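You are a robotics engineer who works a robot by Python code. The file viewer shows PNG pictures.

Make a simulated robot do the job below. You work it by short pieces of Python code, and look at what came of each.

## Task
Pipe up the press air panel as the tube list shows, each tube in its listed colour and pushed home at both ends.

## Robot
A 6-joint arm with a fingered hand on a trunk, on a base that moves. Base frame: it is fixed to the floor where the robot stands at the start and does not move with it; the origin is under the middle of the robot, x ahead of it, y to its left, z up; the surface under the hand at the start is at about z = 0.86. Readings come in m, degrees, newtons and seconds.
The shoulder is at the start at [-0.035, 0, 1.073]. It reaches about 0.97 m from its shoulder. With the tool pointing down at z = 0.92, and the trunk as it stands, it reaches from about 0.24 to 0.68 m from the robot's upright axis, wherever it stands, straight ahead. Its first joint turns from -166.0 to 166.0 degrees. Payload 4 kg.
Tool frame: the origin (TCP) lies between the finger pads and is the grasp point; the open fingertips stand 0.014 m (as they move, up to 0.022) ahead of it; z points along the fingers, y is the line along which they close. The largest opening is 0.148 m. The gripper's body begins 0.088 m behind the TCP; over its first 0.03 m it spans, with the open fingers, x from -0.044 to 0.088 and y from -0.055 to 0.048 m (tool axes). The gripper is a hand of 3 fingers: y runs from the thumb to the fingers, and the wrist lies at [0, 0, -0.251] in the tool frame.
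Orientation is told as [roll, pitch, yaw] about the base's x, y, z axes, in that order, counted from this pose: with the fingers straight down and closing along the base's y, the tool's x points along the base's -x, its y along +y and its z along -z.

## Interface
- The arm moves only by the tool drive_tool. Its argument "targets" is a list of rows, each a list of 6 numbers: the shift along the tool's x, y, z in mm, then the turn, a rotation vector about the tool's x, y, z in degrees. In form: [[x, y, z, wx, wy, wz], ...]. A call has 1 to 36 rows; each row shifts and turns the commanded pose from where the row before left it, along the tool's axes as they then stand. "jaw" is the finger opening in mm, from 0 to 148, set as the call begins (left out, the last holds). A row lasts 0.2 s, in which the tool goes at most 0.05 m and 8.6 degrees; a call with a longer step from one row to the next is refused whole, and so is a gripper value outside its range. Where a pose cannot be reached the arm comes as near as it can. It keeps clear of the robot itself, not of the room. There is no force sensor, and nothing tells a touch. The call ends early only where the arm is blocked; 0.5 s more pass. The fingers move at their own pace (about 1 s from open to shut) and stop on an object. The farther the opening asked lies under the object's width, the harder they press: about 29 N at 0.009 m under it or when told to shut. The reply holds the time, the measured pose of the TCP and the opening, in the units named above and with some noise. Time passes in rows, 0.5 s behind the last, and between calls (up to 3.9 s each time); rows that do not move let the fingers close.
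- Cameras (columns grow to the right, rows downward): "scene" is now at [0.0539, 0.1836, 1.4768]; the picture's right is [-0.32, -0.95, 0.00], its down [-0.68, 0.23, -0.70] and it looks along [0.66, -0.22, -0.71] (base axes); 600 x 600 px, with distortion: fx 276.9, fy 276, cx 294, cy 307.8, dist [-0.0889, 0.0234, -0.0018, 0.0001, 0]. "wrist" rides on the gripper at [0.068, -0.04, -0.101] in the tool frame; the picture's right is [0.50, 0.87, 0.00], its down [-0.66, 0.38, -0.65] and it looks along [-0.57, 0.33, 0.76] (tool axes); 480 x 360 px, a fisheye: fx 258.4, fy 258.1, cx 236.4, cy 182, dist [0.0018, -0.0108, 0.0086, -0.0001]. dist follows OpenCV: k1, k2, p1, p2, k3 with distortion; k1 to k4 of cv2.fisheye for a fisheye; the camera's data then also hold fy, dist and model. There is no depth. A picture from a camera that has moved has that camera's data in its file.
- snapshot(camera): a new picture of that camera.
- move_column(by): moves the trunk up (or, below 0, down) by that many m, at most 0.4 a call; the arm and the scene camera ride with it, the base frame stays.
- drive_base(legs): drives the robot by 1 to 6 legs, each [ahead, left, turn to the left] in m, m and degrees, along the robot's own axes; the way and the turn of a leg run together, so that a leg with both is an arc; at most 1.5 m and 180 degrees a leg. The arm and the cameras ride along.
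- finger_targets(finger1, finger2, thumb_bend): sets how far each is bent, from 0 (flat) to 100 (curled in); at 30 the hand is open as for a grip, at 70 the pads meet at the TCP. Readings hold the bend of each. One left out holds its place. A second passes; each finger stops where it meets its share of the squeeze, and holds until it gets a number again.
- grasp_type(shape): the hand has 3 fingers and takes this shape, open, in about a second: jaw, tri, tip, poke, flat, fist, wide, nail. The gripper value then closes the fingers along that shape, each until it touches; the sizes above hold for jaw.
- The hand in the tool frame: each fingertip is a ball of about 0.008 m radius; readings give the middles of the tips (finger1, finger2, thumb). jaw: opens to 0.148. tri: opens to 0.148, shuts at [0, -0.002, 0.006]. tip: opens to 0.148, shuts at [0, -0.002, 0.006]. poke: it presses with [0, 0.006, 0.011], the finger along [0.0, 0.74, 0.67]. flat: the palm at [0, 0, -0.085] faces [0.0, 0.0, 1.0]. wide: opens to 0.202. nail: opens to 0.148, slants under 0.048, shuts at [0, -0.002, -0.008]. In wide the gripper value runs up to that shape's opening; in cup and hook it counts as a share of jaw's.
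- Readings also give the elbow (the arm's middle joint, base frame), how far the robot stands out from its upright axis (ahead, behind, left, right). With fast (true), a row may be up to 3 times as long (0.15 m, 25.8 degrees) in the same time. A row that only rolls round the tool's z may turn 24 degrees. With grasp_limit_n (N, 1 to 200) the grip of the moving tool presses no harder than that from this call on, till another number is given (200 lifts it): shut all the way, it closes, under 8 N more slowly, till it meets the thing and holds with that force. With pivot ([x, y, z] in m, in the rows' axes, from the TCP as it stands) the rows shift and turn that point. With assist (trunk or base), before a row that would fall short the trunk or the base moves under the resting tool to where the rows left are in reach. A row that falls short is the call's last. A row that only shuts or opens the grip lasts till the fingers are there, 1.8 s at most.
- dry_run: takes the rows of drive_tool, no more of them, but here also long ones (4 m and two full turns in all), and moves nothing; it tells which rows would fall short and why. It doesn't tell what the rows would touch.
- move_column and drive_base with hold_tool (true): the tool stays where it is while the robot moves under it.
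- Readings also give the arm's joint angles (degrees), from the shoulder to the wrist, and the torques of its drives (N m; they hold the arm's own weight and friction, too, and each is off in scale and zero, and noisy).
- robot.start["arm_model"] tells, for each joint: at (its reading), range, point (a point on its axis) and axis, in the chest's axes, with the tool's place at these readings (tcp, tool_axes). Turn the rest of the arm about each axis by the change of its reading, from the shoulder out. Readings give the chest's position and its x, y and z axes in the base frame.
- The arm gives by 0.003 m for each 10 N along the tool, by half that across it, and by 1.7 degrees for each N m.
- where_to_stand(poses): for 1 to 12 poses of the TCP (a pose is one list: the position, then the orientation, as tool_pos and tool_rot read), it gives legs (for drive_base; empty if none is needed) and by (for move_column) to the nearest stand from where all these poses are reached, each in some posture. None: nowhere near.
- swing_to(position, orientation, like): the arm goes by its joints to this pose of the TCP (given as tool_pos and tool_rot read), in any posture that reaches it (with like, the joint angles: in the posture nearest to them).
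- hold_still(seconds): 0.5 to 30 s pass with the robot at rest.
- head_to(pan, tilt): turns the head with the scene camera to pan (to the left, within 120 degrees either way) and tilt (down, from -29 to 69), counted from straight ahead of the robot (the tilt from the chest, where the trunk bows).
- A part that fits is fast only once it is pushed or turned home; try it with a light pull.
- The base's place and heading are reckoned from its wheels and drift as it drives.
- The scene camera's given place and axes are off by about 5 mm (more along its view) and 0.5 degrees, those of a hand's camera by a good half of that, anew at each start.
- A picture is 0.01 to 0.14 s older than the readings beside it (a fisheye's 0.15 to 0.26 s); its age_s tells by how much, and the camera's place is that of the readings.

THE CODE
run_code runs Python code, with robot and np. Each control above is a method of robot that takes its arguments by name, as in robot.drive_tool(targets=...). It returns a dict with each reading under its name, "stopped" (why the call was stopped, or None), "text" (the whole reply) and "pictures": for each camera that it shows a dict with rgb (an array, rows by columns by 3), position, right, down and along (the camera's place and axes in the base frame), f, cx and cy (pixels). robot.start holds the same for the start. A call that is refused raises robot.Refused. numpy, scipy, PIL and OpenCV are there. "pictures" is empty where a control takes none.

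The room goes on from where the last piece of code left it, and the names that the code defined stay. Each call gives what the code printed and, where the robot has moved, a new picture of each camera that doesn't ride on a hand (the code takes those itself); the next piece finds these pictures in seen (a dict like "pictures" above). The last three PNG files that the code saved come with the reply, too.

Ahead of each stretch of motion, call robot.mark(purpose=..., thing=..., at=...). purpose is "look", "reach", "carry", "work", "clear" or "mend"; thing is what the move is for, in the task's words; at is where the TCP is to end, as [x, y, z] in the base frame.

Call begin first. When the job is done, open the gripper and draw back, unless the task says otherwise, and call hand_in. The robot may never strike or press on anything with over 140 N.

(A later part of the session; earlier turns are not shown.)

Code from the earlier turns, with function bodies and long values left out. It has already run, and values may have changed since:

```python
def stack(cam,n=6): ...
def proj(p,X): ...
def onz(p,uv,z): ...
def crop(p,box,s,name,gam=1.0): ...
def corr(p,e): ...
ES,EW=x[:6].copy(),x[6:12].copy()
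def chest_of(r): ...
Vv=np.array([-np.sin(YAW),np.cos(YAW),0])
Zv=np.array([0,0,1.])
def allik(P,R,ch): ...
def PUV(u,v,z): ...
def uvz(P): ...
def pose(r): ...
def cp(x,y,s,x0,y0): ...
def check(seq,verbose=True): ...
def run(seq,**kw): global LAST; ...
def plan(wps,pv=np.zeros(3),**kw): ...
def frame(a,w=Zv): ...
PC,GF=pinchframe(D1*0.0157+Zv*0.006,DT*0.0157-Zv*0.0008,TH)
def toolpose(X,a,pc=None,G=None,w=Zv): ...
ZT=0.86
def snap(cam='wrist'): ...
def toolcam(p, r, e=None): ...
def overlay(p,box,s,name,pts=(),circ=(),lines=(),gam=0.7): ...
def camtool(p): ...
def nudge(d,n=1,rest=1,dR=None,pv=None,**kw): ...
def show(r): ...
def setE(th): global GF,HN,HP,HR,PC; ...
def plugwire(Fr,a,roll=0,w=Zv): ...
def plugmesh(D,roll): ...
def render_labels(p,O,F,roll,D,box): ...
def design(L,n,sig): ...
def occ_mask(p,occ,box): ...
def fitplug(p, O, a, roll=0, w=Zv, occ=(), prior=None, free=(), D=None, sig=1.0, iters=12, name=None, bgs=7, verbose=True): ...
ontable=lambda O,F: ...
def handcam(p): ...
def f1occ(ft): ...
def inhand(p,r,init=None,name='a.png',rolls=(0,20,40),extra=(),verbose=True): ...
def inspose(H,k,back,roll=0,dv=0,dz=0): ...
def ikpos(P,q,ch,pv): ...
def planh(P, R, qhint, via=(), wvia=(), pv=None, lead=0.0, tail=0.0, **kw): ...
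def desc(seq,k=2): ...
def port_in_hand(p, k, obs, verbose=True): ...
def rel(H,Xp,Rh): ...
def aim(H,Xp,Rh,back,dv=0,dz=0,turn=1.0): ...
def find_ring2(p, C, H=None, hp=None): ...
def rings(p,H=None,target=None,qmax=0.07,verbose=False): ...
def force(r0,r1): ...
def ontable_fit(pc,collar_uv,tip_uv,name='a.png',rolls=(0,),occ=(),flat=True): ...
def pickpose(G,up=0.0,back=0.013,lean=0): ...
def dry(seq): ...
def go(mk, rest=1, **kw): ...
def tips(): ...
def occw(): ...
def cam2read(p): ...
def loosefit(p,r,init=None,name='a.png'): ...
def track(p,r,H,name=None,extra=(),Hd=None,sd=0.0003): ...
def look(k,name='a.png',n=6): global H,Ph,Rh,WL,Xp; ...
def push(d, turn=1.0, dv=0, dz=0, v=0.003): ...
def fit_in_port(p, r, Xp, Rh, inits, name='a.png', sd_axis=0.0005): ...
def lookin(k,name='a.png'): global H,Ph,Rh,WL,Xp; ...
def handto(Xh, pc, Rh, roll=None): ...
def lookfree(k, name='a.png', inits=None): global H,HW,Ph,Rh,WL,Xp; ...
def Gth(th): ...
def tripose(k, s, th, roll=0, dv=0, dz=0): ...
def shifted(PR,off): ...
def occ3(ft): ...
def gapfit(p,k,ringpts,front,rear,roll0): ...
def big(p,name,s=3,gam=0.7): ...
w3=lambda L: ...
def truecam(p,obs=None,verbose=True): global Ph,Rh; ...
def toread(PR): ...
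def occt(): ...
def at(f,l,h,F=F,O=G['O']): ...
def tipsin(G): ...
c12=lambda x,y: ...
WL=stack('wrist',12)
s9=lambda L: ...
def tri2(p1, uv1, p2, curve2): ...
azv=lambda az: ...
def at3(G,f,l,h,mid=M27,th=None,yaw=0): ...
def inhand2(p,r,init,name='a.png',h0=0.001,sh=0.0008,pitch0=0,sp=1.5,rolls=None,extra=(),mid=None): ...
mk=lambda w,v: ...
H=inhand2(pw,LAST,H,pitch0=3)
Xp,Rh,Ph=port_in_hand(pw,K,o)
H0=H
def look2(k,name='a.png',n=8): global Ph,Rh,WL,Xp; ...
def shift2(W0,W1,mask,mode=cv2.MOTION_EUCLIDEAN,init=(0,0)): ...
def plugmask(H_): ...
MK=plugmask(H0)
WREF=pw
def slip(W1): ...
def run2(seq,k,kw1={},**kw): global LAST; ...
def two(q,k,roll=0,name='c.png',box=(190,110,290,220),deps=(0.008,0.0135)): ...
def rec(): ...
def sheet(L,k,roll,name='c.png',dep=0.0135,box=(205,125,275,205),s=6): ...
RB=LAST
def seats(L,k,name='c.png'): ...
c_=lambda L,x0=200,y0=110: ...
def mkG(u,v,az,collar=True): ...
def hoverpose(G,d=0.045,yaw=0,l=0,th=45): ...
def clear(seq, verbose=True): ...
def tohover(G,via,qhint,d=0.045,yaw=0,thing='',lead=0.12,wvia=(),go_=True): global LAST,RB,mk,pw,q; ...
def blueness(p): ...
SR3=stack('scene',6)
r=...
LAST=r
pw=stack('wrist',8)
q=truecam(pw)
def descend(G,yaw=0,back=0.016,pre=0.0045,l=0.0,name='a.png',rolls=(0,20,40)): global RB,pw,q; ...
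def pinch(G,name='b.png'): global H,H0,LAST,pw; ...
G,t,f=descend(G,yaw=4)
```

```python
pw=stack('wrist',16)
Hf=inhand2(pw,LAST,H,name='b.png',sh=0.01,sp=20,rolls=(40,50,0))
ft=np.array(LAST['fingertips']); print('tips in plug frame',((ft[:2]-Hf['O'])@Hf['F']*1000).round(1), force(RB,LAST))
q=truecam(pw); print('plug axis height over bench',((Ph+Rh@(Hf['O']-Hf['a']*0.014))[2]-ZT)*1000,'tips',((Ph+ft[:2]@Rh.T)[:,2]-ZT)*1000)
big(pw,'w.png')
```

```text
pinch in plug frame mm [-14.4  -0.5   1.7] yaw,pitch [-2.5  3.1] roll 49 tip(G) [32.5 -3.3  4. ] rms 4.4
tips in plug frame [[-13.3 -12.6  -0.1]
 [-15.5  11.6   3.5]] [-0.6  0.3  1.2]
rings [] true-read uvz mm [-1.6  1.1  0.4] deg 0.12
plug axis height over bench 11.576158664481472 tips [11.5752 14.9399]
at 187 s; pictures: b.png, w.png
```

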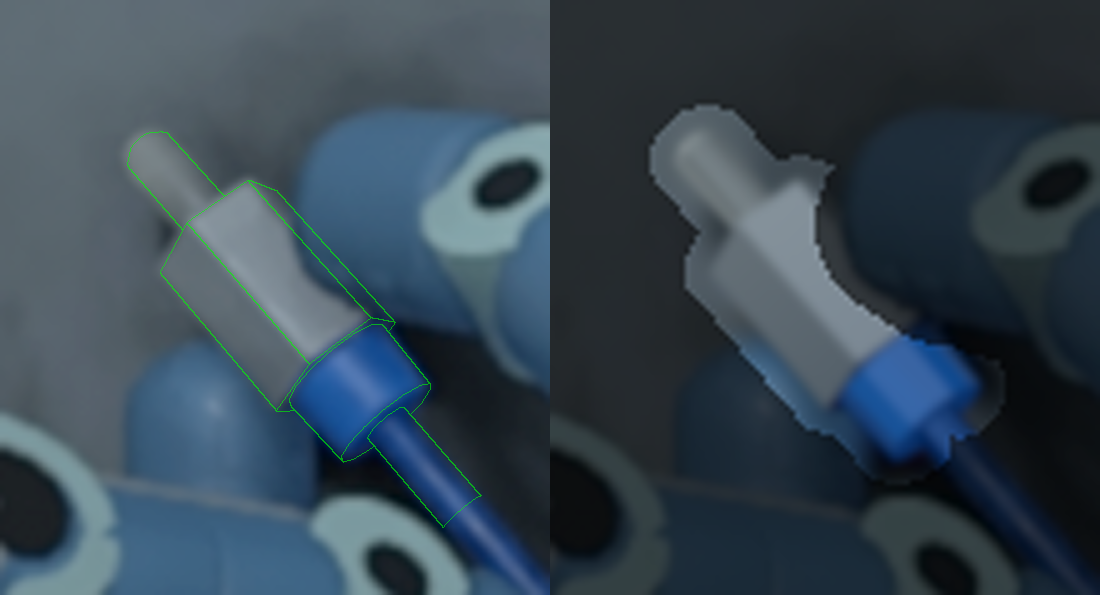

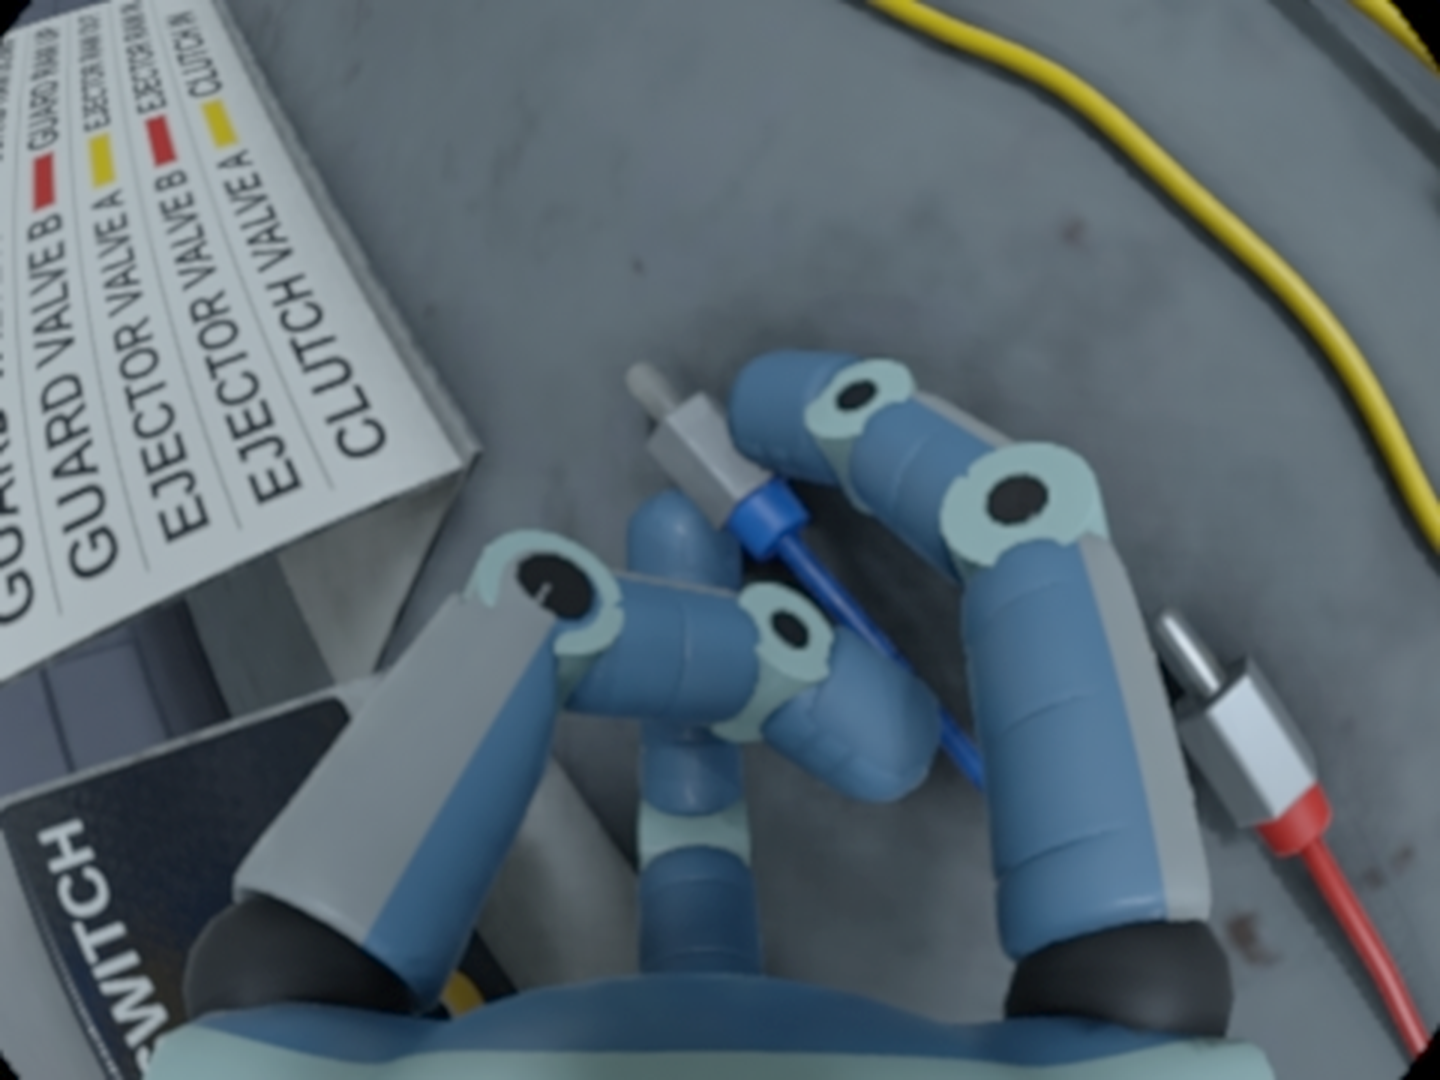

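```python
robot.mark(purpose='mend',thing='even pinch on the blue plug',at=pose(LAST)[0].tolist())
LAST=robot.finger_targets(finger1=63,finger2=63); show(LAST); print(force(RB,LAST))
pw=stack('wrist',8); q=truecam(pw); O2=Ph+Rh@H['O']; O2[2]=ZT+0.007
G=ontable_fit(q,proj(q,O2-G['a']*0.028)[0],proj(q,O2+G['a']*0.014)[0],occ=occt(),rolls=(0,20,40)); t=tipsin(G)
```

```text
188.3 fingers [67.0, 63.0, 100.0] [[0.0122, 0.0093, 0.0057], [-0.0199, 0.0091, 0.0054], [-0.0006, 0.0275, -0.0409]] 0.0354
[-0.6  0.4  1. ]
rings [] true-read uvz mm [-1.6  1.1  0.5] deg 0.12
len 0.0423 O uvz [ 0.5586 -0.4457  0.8672] az -92.4 init az -89.4 roll -2 rms 4.5
tips in plug frame (fwd,left,up) [[-16.8, -10.3, 2.2], [-20.2, 21.7, 2.4]] hand yaw vs plug 6.0
at 189 s; pictures: scene, a.png
```

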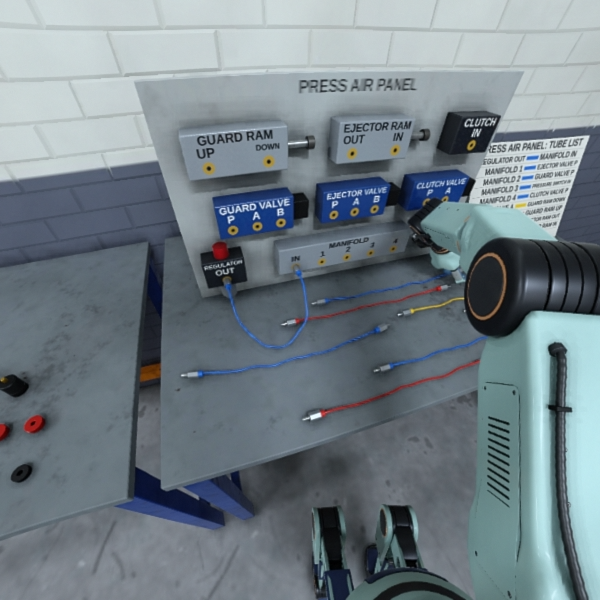

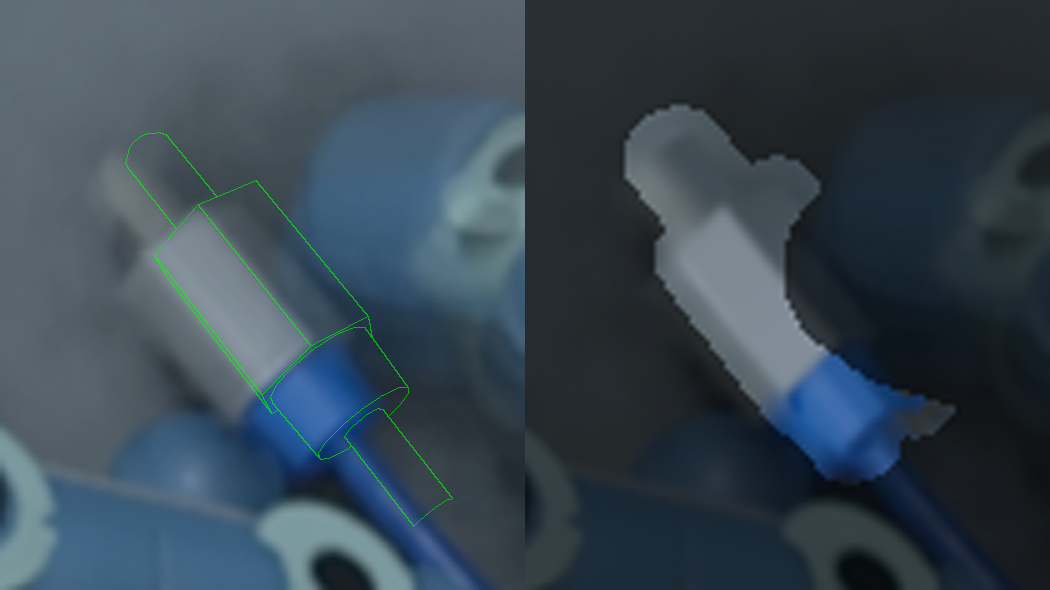

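```python
LAST=robot.hold_still(seconds=0.5); show(LAST); print(force(RB,LAST))
pw=stack('wrist',8); q=truecam(pw)
G=ontable_fit(q,proj(q,O2-G['a']*0.028)[0],proj(q,O2+G['a']*0.014)[0],occ=occt(),rolls=(0,20,40)); t=tipsin(G)
```

```text
189.2 fingers [63.0, 64.0, 100.0] [[0.0174, 0.0101, 0.0053], [-0.0187, 0.0105, 0.0058], [-0.0002, 0.0293, -0.038]] 0.0361
[-0.9  0.3  0.5]
rings [] true-read uvz mm [-1.6  1.1  0.3] deg 0.12
len 0.0417 O uvz [ 0.5633 -0.4461  0.8686] az -88.7 init az -93.1 roll 28 rms 3.3
tips in plug frame (fwd,left,up) [[-18.5, -19.1, 1.5], [-19.9, 17.0, 0.7]] hand yaw vs plug 2.3
at 189 s; pictures: scene, a.png
```

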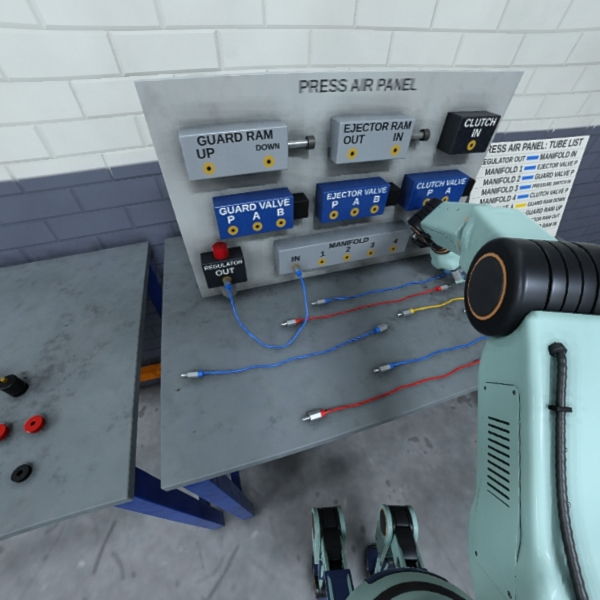

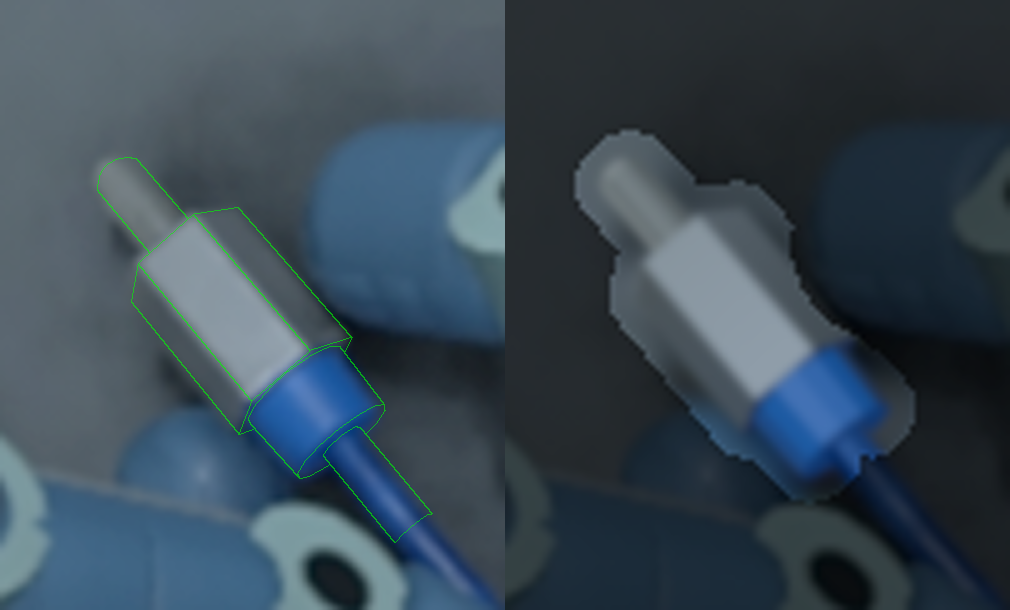

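```python
F=frame(G['a']*[1,1,0]); P0,R0_=pose(LAST); d=F[:,0]*0.0052+F[:,1]*0.001
run([(P0+d,R0_),(P0+d-Zv*0.0025,R0_),(P0+d-Zv*0.0025,R0_)]); print(force(RB,LAST))
pinch(G); ft=np.array(LAST['fingertips']); print('tips in plug frame',((ft[:2]-H['O'])@H['F']*1000).round(1))
```

```text
t 190.3 err mm [-0.7  0.4  2.4] deg 0.17 q [8.3, 38.1, 0.0, 64.1, 131.1, -52.5, 88.1]
[-0.5 -1.3 -7.7]
191.3 fingers [66.0, 67.0, 100.0] [[0.0139, 0.0056, 0.0062], [-0.0128, 0.0061, 0.0059], [-0.0002, 0.0293, -0.038]] 0.0365
192.3 fingers [68.0, 68.0, 100.0] [[0.0138, 0.0034, 0.0046], [-0.0131, 0.0033, 0.0066], [-0.0002, 0.0293, -0.038]] 0.037
pinch in plug frame mm [-13.5  -0.2   1.1] yaw,pitch [-0.5  3.5] roll 32 tip(G) [30.5 -0.4  4.2] rms 4.5
tips in plug frame [[-14.1 -13.6   1.8]
 [-12.9  13.3   0.4]]
at 192 s; pictures: scene, b.png
```

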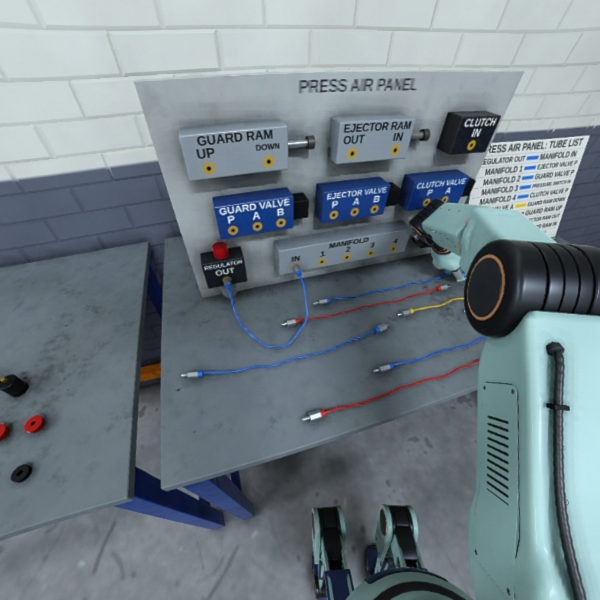

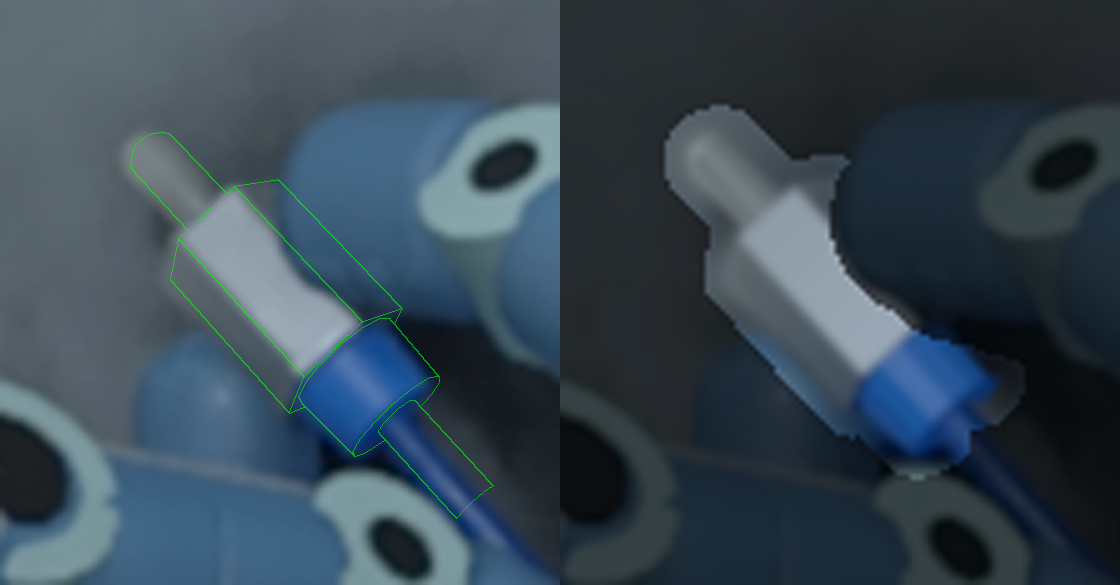

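```python
def hp(u,v,h,az,th=45,roll=0):
    # held collar at (u,v,ZT+h); hand azimuth az, lean th
    w=Zv*np.cos(np.radians(roll))-frame(azv(az))[:,1]*np.sin(np.radians(roll))
    return toolpose(PUV(u,v,ZT+h),azv(az),pc=H['O']-H['a']*0.028,G=Gth(th),w=w)
ch=chest_of(LAST)
W=[hp(.558,-.418,.05,-84,46),hp(.552,-.39,.2,-72,58),hp(.548,-.35,.37,-60,72),hp(.53,-.33,.455,-55,76),hp(.47,-.315,.47,-55,76),hp(.412,-.312,.455,-55,76)]
for T in W: print([np.round(x).astype(int).tolist() for x in allik(*T,ch)])
seq=plan(W,PC,v=0.03,w=5,ramp=3); check(seq); clear(seq); print(dry(seq))
for roll in (-22,-30):
    for th in (45,58,76): print(roll,th,[np.round(x).astype(int).tolist() for x in allik(*tripose('M1',0.02,th,roll),ch)],[np.round(x).astype(int).tolist() for x in allik(*tripose('EP',0.02,th,roll),ch)])
```

```text
[[8, 34, 66, -49, 52, -95], [8, 34, 66, 131, -52, 85]]
[[5, 17, 76, -59, 48, -98], [5, 17, 76, 121, -48, 82]]
[[3, 4, 76, -66, 42, -106], [3, 4, 76, 114, -42, 74]]
[[3, -1, 72, -59, 41, -118], [3, -1, 72, 121, -41, 62]]
[[4, -10, 82, -58, 40, -119], [4, -10, 82, 122, -40, 61]]
[[8, -19, 94, -57, 35, -118], [8, -19, 94, 123, -35, 62]]
rows 23 ok True ikerr 0.0 qend [  8. -19.  94. 123. -35.  62.] min [  2. -19.  64. 114. -53.  61.] max [  8.  38.  94. 131. -35.  88.] step [2. 5. 5. 2. 2. 4.] zmin 0.8631 umax 0.613
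panel clearance mm 13.0 (2, 't1')
True
-22 45 [[-21, 7, 110, -79, 21, -118], [-21, 7, 110, 101, -21, 62]] [[-20, 0, 98, -44, 30, -158], [-20, 0, 98, 136, -30, 22]]
-22 58 [[-18, 6, 119, 39, -23, 121], [-18, 6, 119, -141, 23, -59]] [[-17, -3, 110, -85, 13, -118], [-17, -3, 110, 95, -13, 62]]
-22 76 [[-13, 11, 128, 3, -48, 153], [-13, 11, 128, -177, 48, -27]] [[-11, -3, 121, 0, -28, 155], [-11, -3, 121, -180, 28, -25]]
-30 45 [[-24, 9, 110, -88, 29, -114], [-24, 9, 110, 92, -29, 66]] [[-23, 1, 100, -58, 34, -148], [-23, 1, 100, 122, -34, 32]]
-30 58 [[-21, 7, 120, 46, -29, 110], [-21, 7, 120, -134, 29, -70]] [[-19, -3, 111, 84, -19, 67], [-19, -3, 111, -96, 19, -113]]
-30 76 [[-14, 12, 128, 6, -50, 143], [-14, 12, 128, -174, 50, -37]] [[-13, -2, 122, 6, -30, 142], [-13, -2, 122, -174, 30, -38]]
at 192 s; pictures: scene
```

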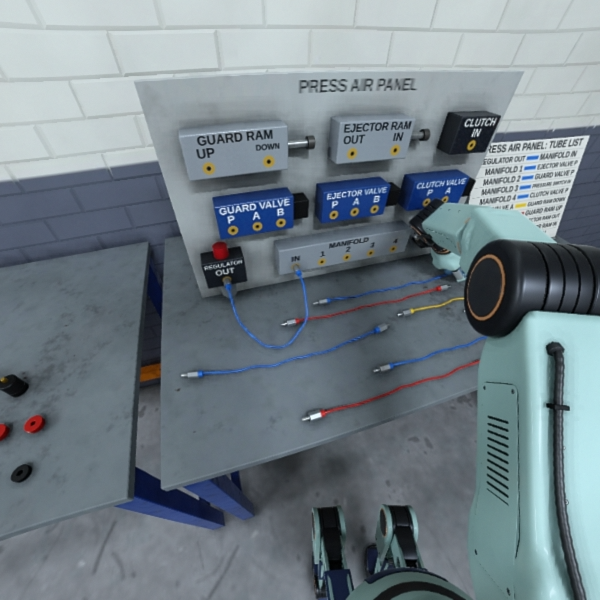

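```python
robot.mark(purpose='carry',thing='second blue tube to MANIFOLD 1, laying its free plug in the open',at=inspose(H,'M1',0.014,-24)[0].tolist())
seq=plan(W[:4],PC,v=0.032,w=5,ramp=2.5)
seq=plan(W,PC,v=0.028,w=5,ramp=5)
run(seq+[seq[-1]]*2); show(LAST)
```

```text
t 198.1 err mm [-1.   0.1 -1.4] deg 0.15 q [8.2, -19.6, 0.0, 94.1, 122.3, -34.6, 62.3]
198.1 fingers [68.0, 67.0, 100.0] [[0.0138, 0.0034, 0.0046], [-0.0131, 0.0033, 0.0066], [-0.0002, 0.0293, -0.038]] 0.0369
at 198 s; pictures: scene
```

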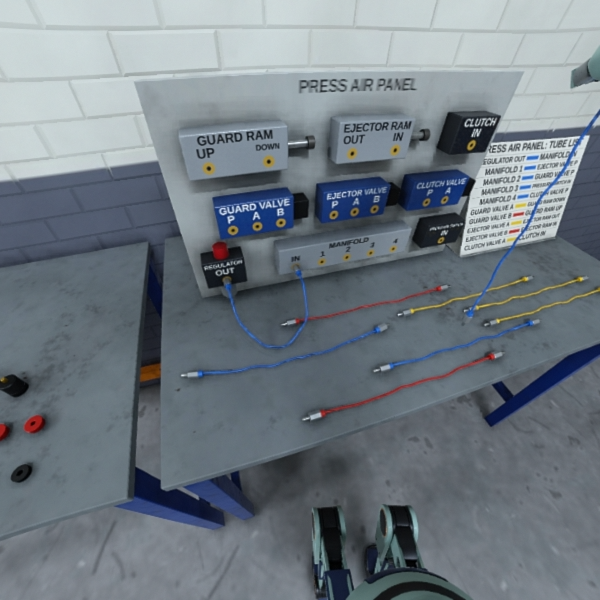

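```python
ps=stack('scene',4); pcs=corr(ps,ES); SFREE=ps
P0,R0_=pose(LAST); col=P0+R0_@(H['O']-H['a']*0.028)
overlay(pcs,(420,260,540,370),9,'a.png',lines=[[col-Zv*h for h in (0.3,0.35,0.39)],[col-Zv*0.39-Vv*0.01,col-Zv*0.39+Vv*0.01]],pts=[col-Zv*0.432,np.r_[col[:2],ZT]],gam=0.9)
pw=stack('wrist',6); big(pw,'w.png'); Hn=inhand2(pw,LAST,H,name='b.png',sh=0.003,sp=10,pitch0=3,rolls=(20,32,45))
```

```text
pinch in plug frame mm [-14.4  -2.1   3.6] yaw,pitch [0.1 5.5] roll 34 tip(G) [31.6  1.8  2.7] rms 6.09
at 203 s; pictures: a.png, w.png, b.png
```

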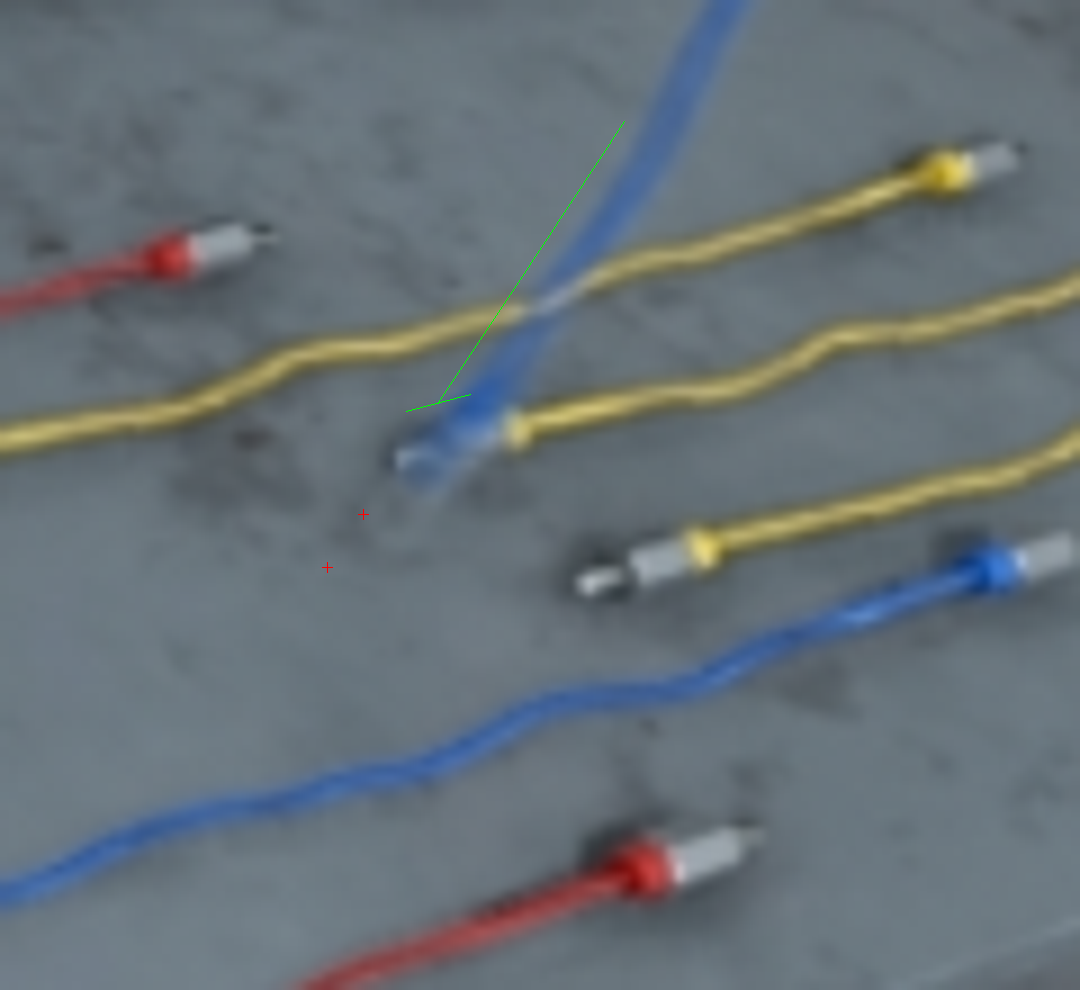

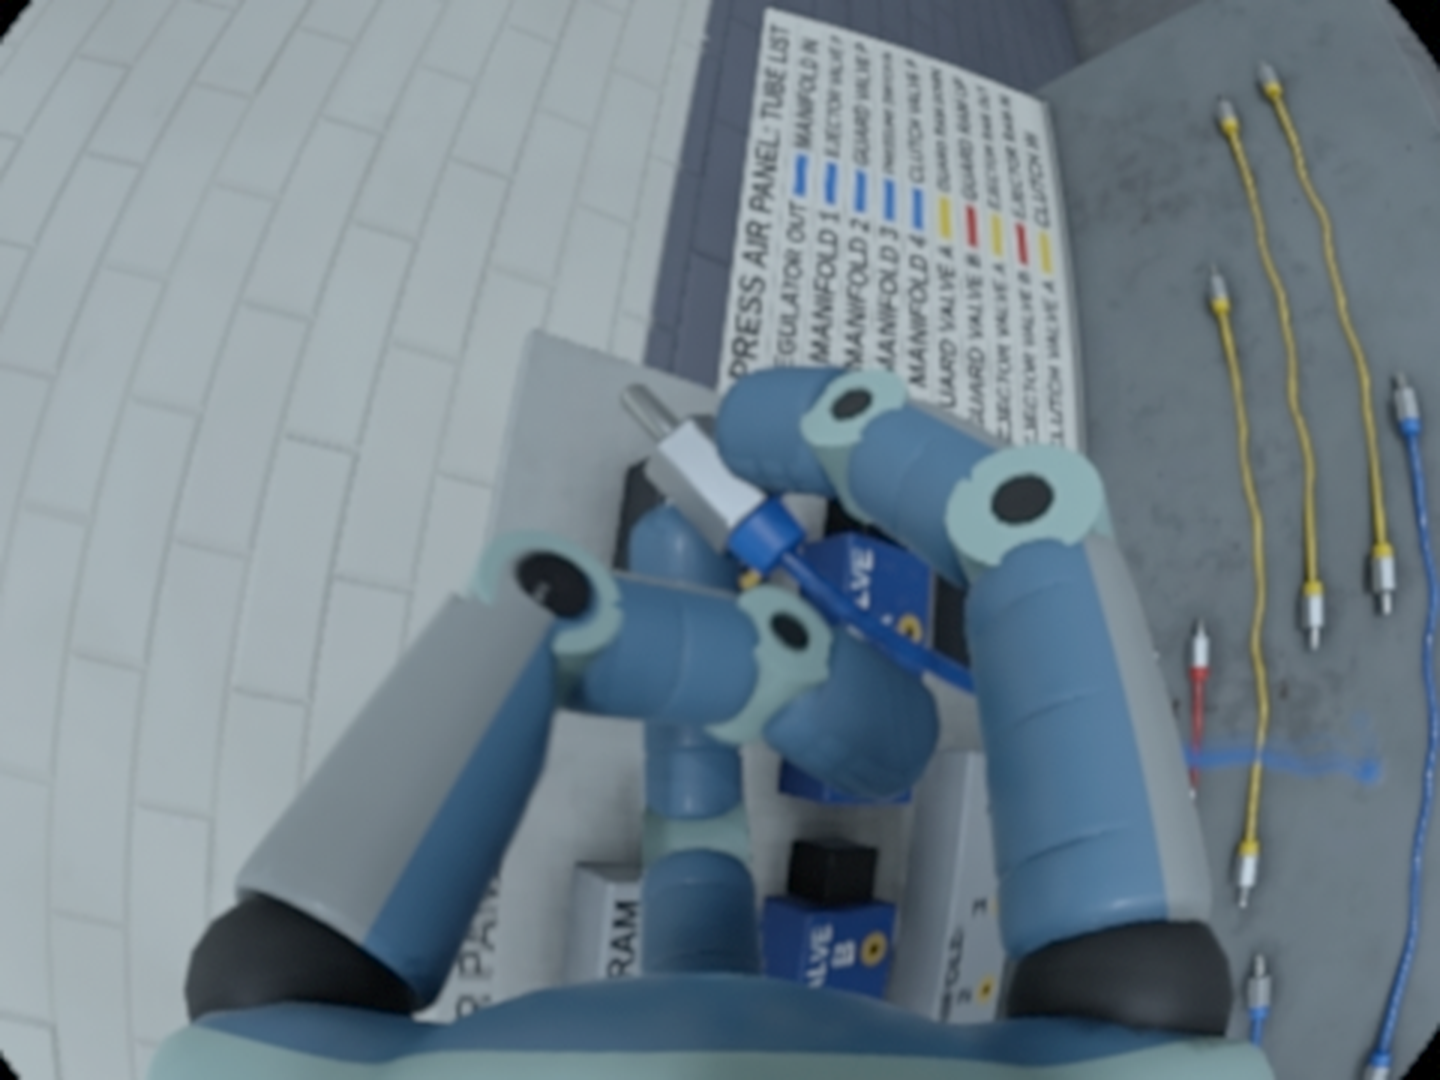

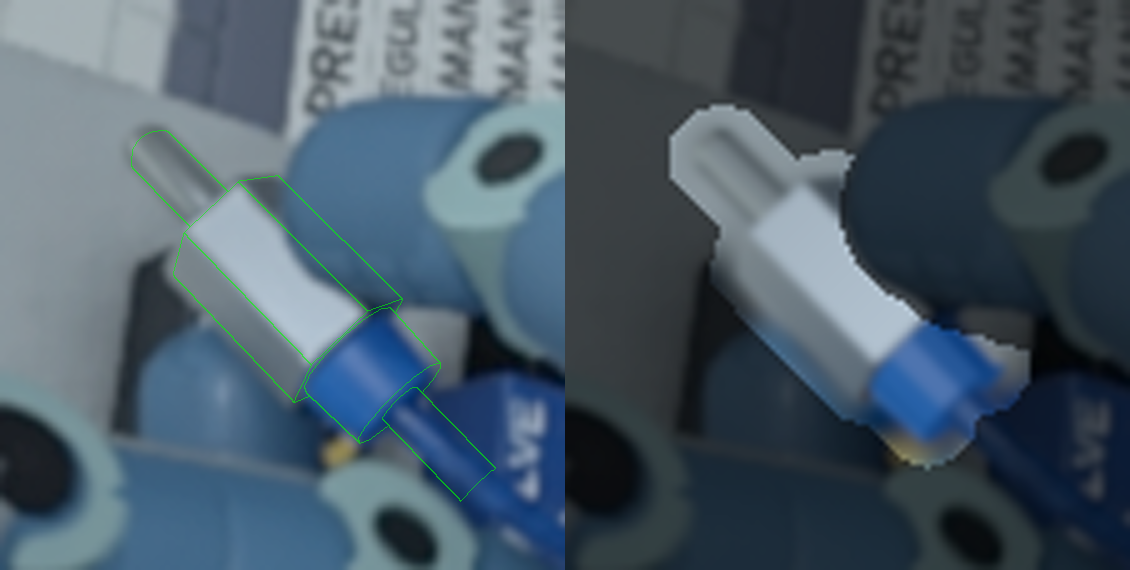

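```python
pcw=corr(pw,EW); print(uvz(onz(pcw,w3([(1368,768),(1360,725)]),ZT+0.066)), uvz(onz(pcs,[cp(470,420,9,420,260)],ZT+0.066)), uvz(col))
K='M1'; ROLL=-24
H=Hn
T1=inspose(H,K,0.045,ROLL,dz=0.002); T2=inspose(H,K,0.014,ROLL)
W=[hp(.425,-.308,.428,-55,76),hp(.425,-.275,.402,-55,75),hp(.422,-.20,.378,-50,72,-4),hp(.425,-.13,.325,-42,66,-10),hp(.445,-.08,.245,-30,58,-16),hp(.485,-.052,.15,-14,49,-22),T1,T2]
for T in W: print([np.round(x).astype(int).tolist() for x in allik(*T,ch)])
seq=plan(W,PC,v=0.026,w=5,ramp=3); check(seq); clear(seq); print(dry(seq))
```

```text
[[ 0.382  -0.2739  0.9272]
 [ 0.3883 -0.2972  0.9272]] [[ 0.4024 -0.3126  0.9272]] [ 0.4111 -0.3117  1.3148]
[[6, -19, 97, -65, 35, -110], [6, -19, 97, 115, -35, 70]]
[[-1, -21, 102, -72, 40, -101], [-1, -21, 102, 108, -40, 79]]
[[-16, -24, 108, -75, 51, -102], [-16, -24, 108, 105, -51, 78]]
[[-28, -23, 113, -74, 57, -104], [-28, -23, 113, 106, -57, 76]]
[[-31, -19, 118, -73, 51, -107], [-31, -19, 118, 107, -51, 73]]
[[-28, -9, 120, -75, 38, -112], [-28, -9, 120, 105, -38, 68]]
[[-24, 2, 114, -69, 28, -128], [-24, 2, 114, 111, -28, 52]]
[[-23, 6, 108, -66, 28, -132], [-23, 6, 108, 114, -28, 48]]
rows 25 ok True ikerr 0.0 qend [-23.   6. 108. 114. -28.  48.] min [-31. -24.  94. 105. -57.  48.] max [  8.   6. 121. 122. -28.  79.] step [5. 4. 4. 5. 4. 7.] zmin 0.9286 umax 0.5827
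panel clearance mm 37.5 (24, 'f21')
True
at 207 s; pictures: scene
```

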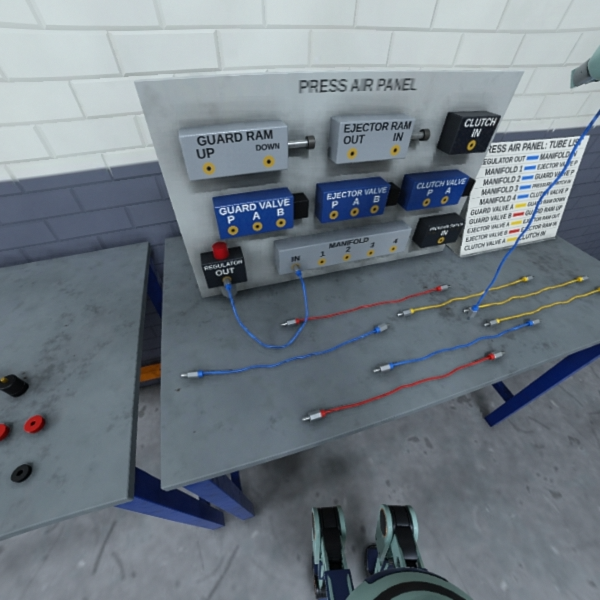

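```python
run(seq+[seq[-1]]*2); show(LAST); RB=LAST
def atport(k,rolls=None):
    global pw,H,H0,Xp,Rh,Ph,WREF,MK,WL
    pw=WL=stack('wrist',10); big(pw,'w.png')
    H=inhand2(pw,LAST,H,name='b.png',sh=0.0015,sp=3,pitch0=3.5,rolls=rolls); H0=H
    o=rings(pw,H,k); Xp,Rh,Ph=port_in_hand(pw,k,o); e=rel(H,Xp,Rh); WREF=pw; MK=plugmask(H0); return e
e=atport(K,(20,34,48))
Hf=inhand2(pw,LAST,H,name=None,sh=0.01,sp=20)
```

```text
t 214.5 err mm [1.2 1.5 1.7] deg 0.3 q [-23.0, 5.8, 0.0, 108.3, 114.1, -28.2, 48.5]
214.5 fingers [68.0, 67.0, 100.0] [[0.0138, 0.0034, 0.0046], [-0.0131, 0.0033, 0.0066], [0.0, 0.0278, -0.0381]] 0.0368
pinch in plug frame mm [-13.4  -0.9   0.9] yaw,pitch [-0.1  5.2] roll 41 tip(G) [30.4  0.5  5.2] rms 3.51
  M1 [-1.3  1.7] q 0.051 r 9.51 True
rings ['M1', 'M2'] cam shift uvz mm [-0.2  1.1 -1.2] res px [-0.01 -0.03 -0.01  0.07]
tip-port uvz mm [-14.5  -0.6   3.5] yaw,pitch [-0.3  0.2]
pinch in plug frame mm [-13.3  -0.6   0.5] yaw,pitch [-0.1  5.3] roll 41 tip(G) [30.3  0.2  5.6] rms 3.51
at 215 s; pictures: scene, w.png, b.png
```

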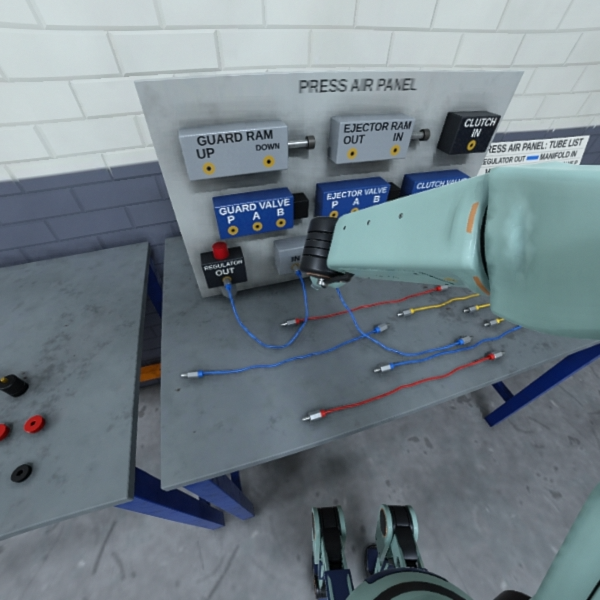

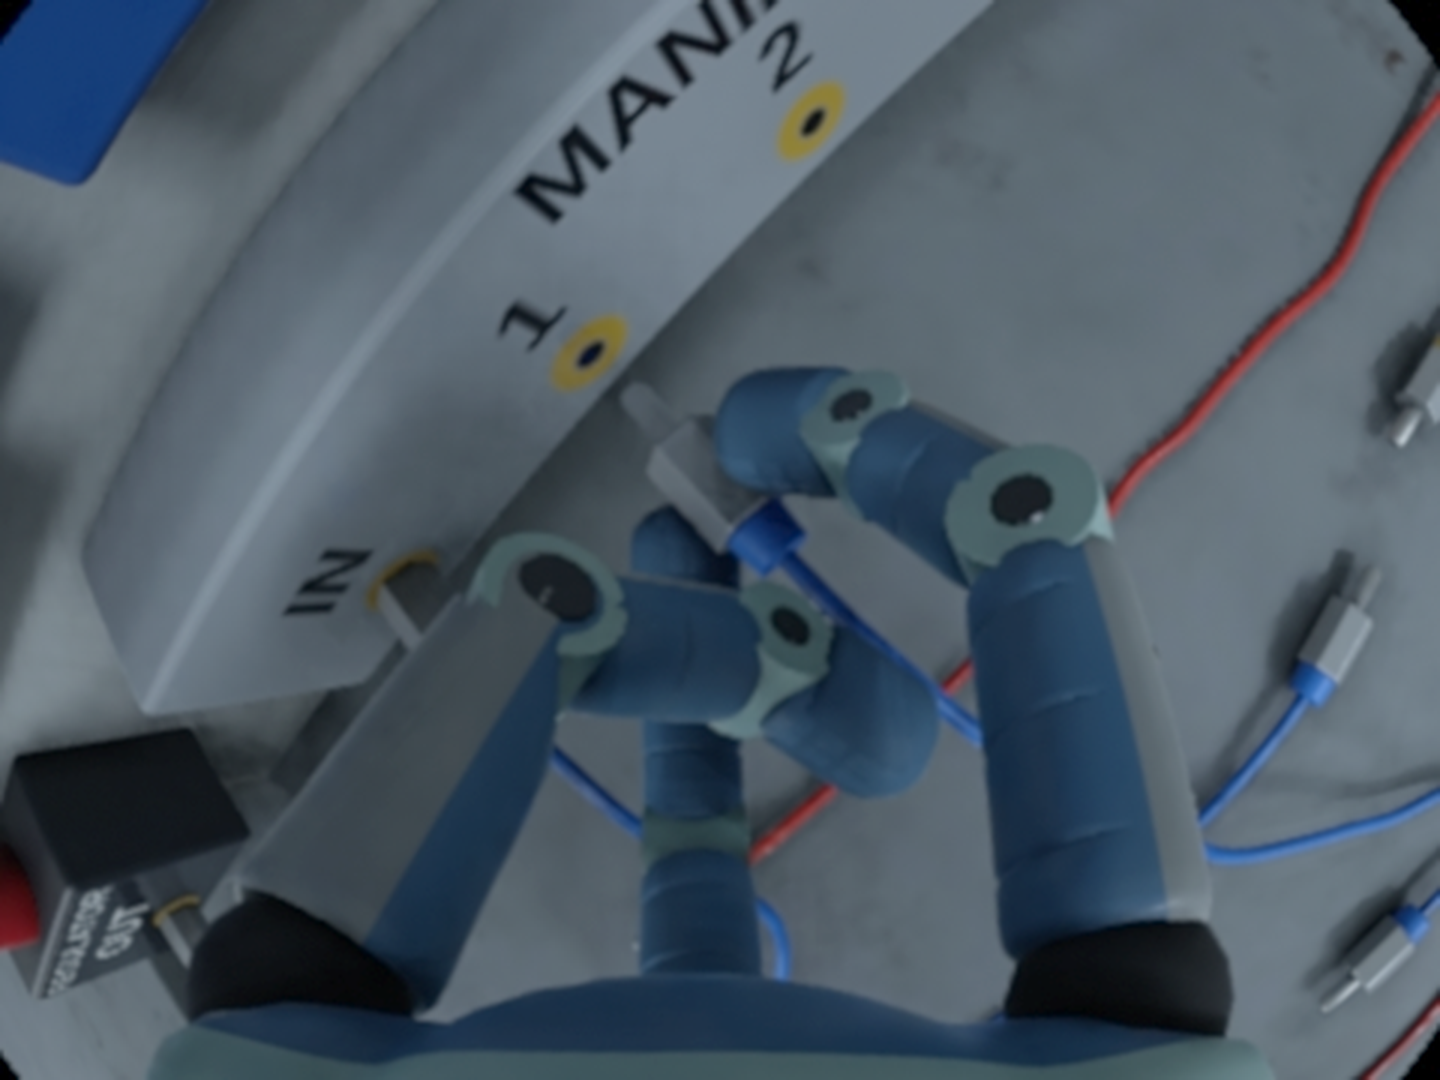

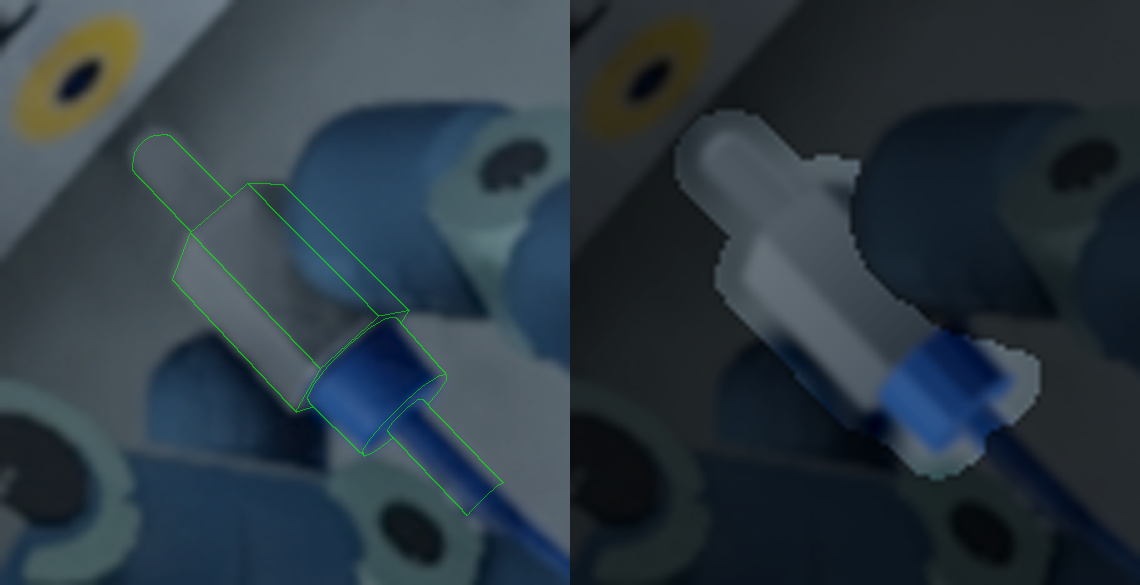

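```python
def safeslip():
    try: s=slip(WL); return s
    except Exception as ex: print('slip fit failed'); return None
def enter(k,thing):
    global RB
    robot.mark(purpose='work',thing=thing,at=aim(H,Xp,Rh,-0.008)[0].tolist())
    seq=[aim(H,Xp,Rh,0.008,turn=0.7),aim(H,Xp,Rh,0.003)]
    if not dry(seq): raise RuntimeError('dry')
    run(seq+[seq[-1]]*2); e=look2(k); RB=LAST
    if max(abs(e[1]),abs(e[2]))>2.5 or abs(e[0]+3)>2.5: raise RuntimeError('off line')
    seq=[aim(H,Xp,Rh,b,turn=0,dz=z) for b,z in ((0.0005,0),(-0.003,0),(-0.0055,0.0002),(-0.0072,0.0004))]
    run(seq+[seq[-1]]*2); f=force(RB,LAST); print('F',f); e=look2(k); s=safeslip(); return e,s,f
e,s,f=enter(K,'blue tube plug into MANIFOLD 1')
```

```text
t 215.6 err mm [-1.7 -0.5  0.5] deg 0.31 q [-22.9, 7.5, 0.0, 106.3, 114.6, -28.3, 47.9]
  M1 [-0.8  1.3] q 0.05 r 9.42 True
rings ['M1', 'M2'] cam shift uvz mm [-0.2  0.6 -0.9] res px [-0.01 -0.04  0.01  0.07]
tip-port uvz mm [-3.   0.3  0.4] yaw,pitch [-0.3  0. ]
tips [[0.0138, 0.0034, 0.0046], [-0.0131, 0.0033, 0.0066]]
t 217.2 err mm [ 0.5 -0.3 -0.4] deg 0.0 q [-22.7, 8.9, 0.0, 104.2, 115.9, -28.4, 46.3]
F [-2.1  0.9  1.5]
rings ['M2'] cam shift uvz mm [-0.4  0.8 -0.4] res px [-0.01  0.02]
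tip-port uvz mm [7.  0.2 1.1] yaw,pitch [-0.5  0.1]
tips [[0.0045, 0.0026, 0.0016], [-0.0062, 0.0029, 0.0037]]
slip fit failed
at 218 s; pictures: scene, a.png
```

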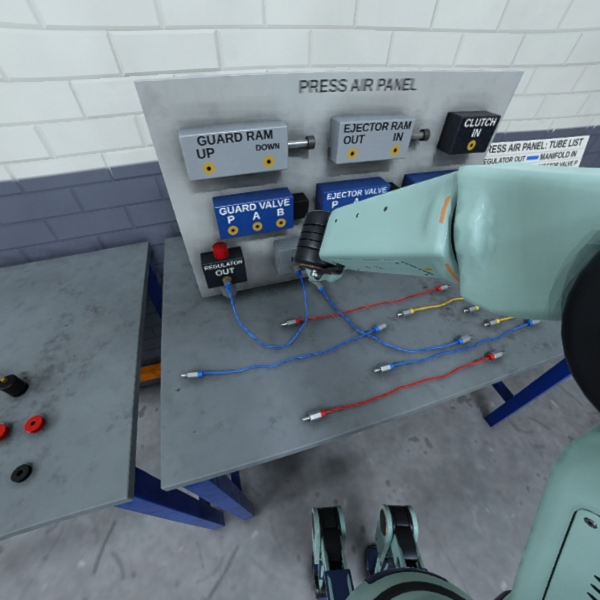

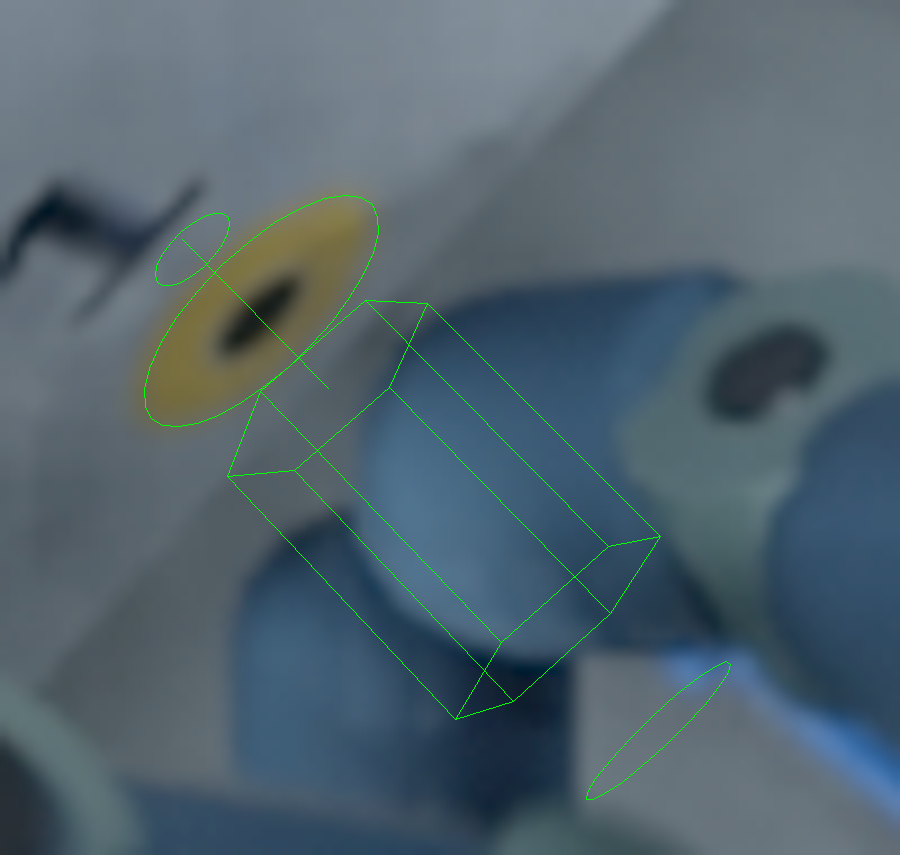

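```python
pw=stack('wrist',8); big(pw,'w.png'); q=truecam(pw); ps=stack('scene',6); pcs=corr(ps,ES); crop(ps,(270,250,520,400),6,'a.png',0.8)
```

```text
rings ['M2'] true-read uvz mm [ 0.  -0.5 -0.3] deg 0.19
at 218 s; pictures: w.png, a.png
```

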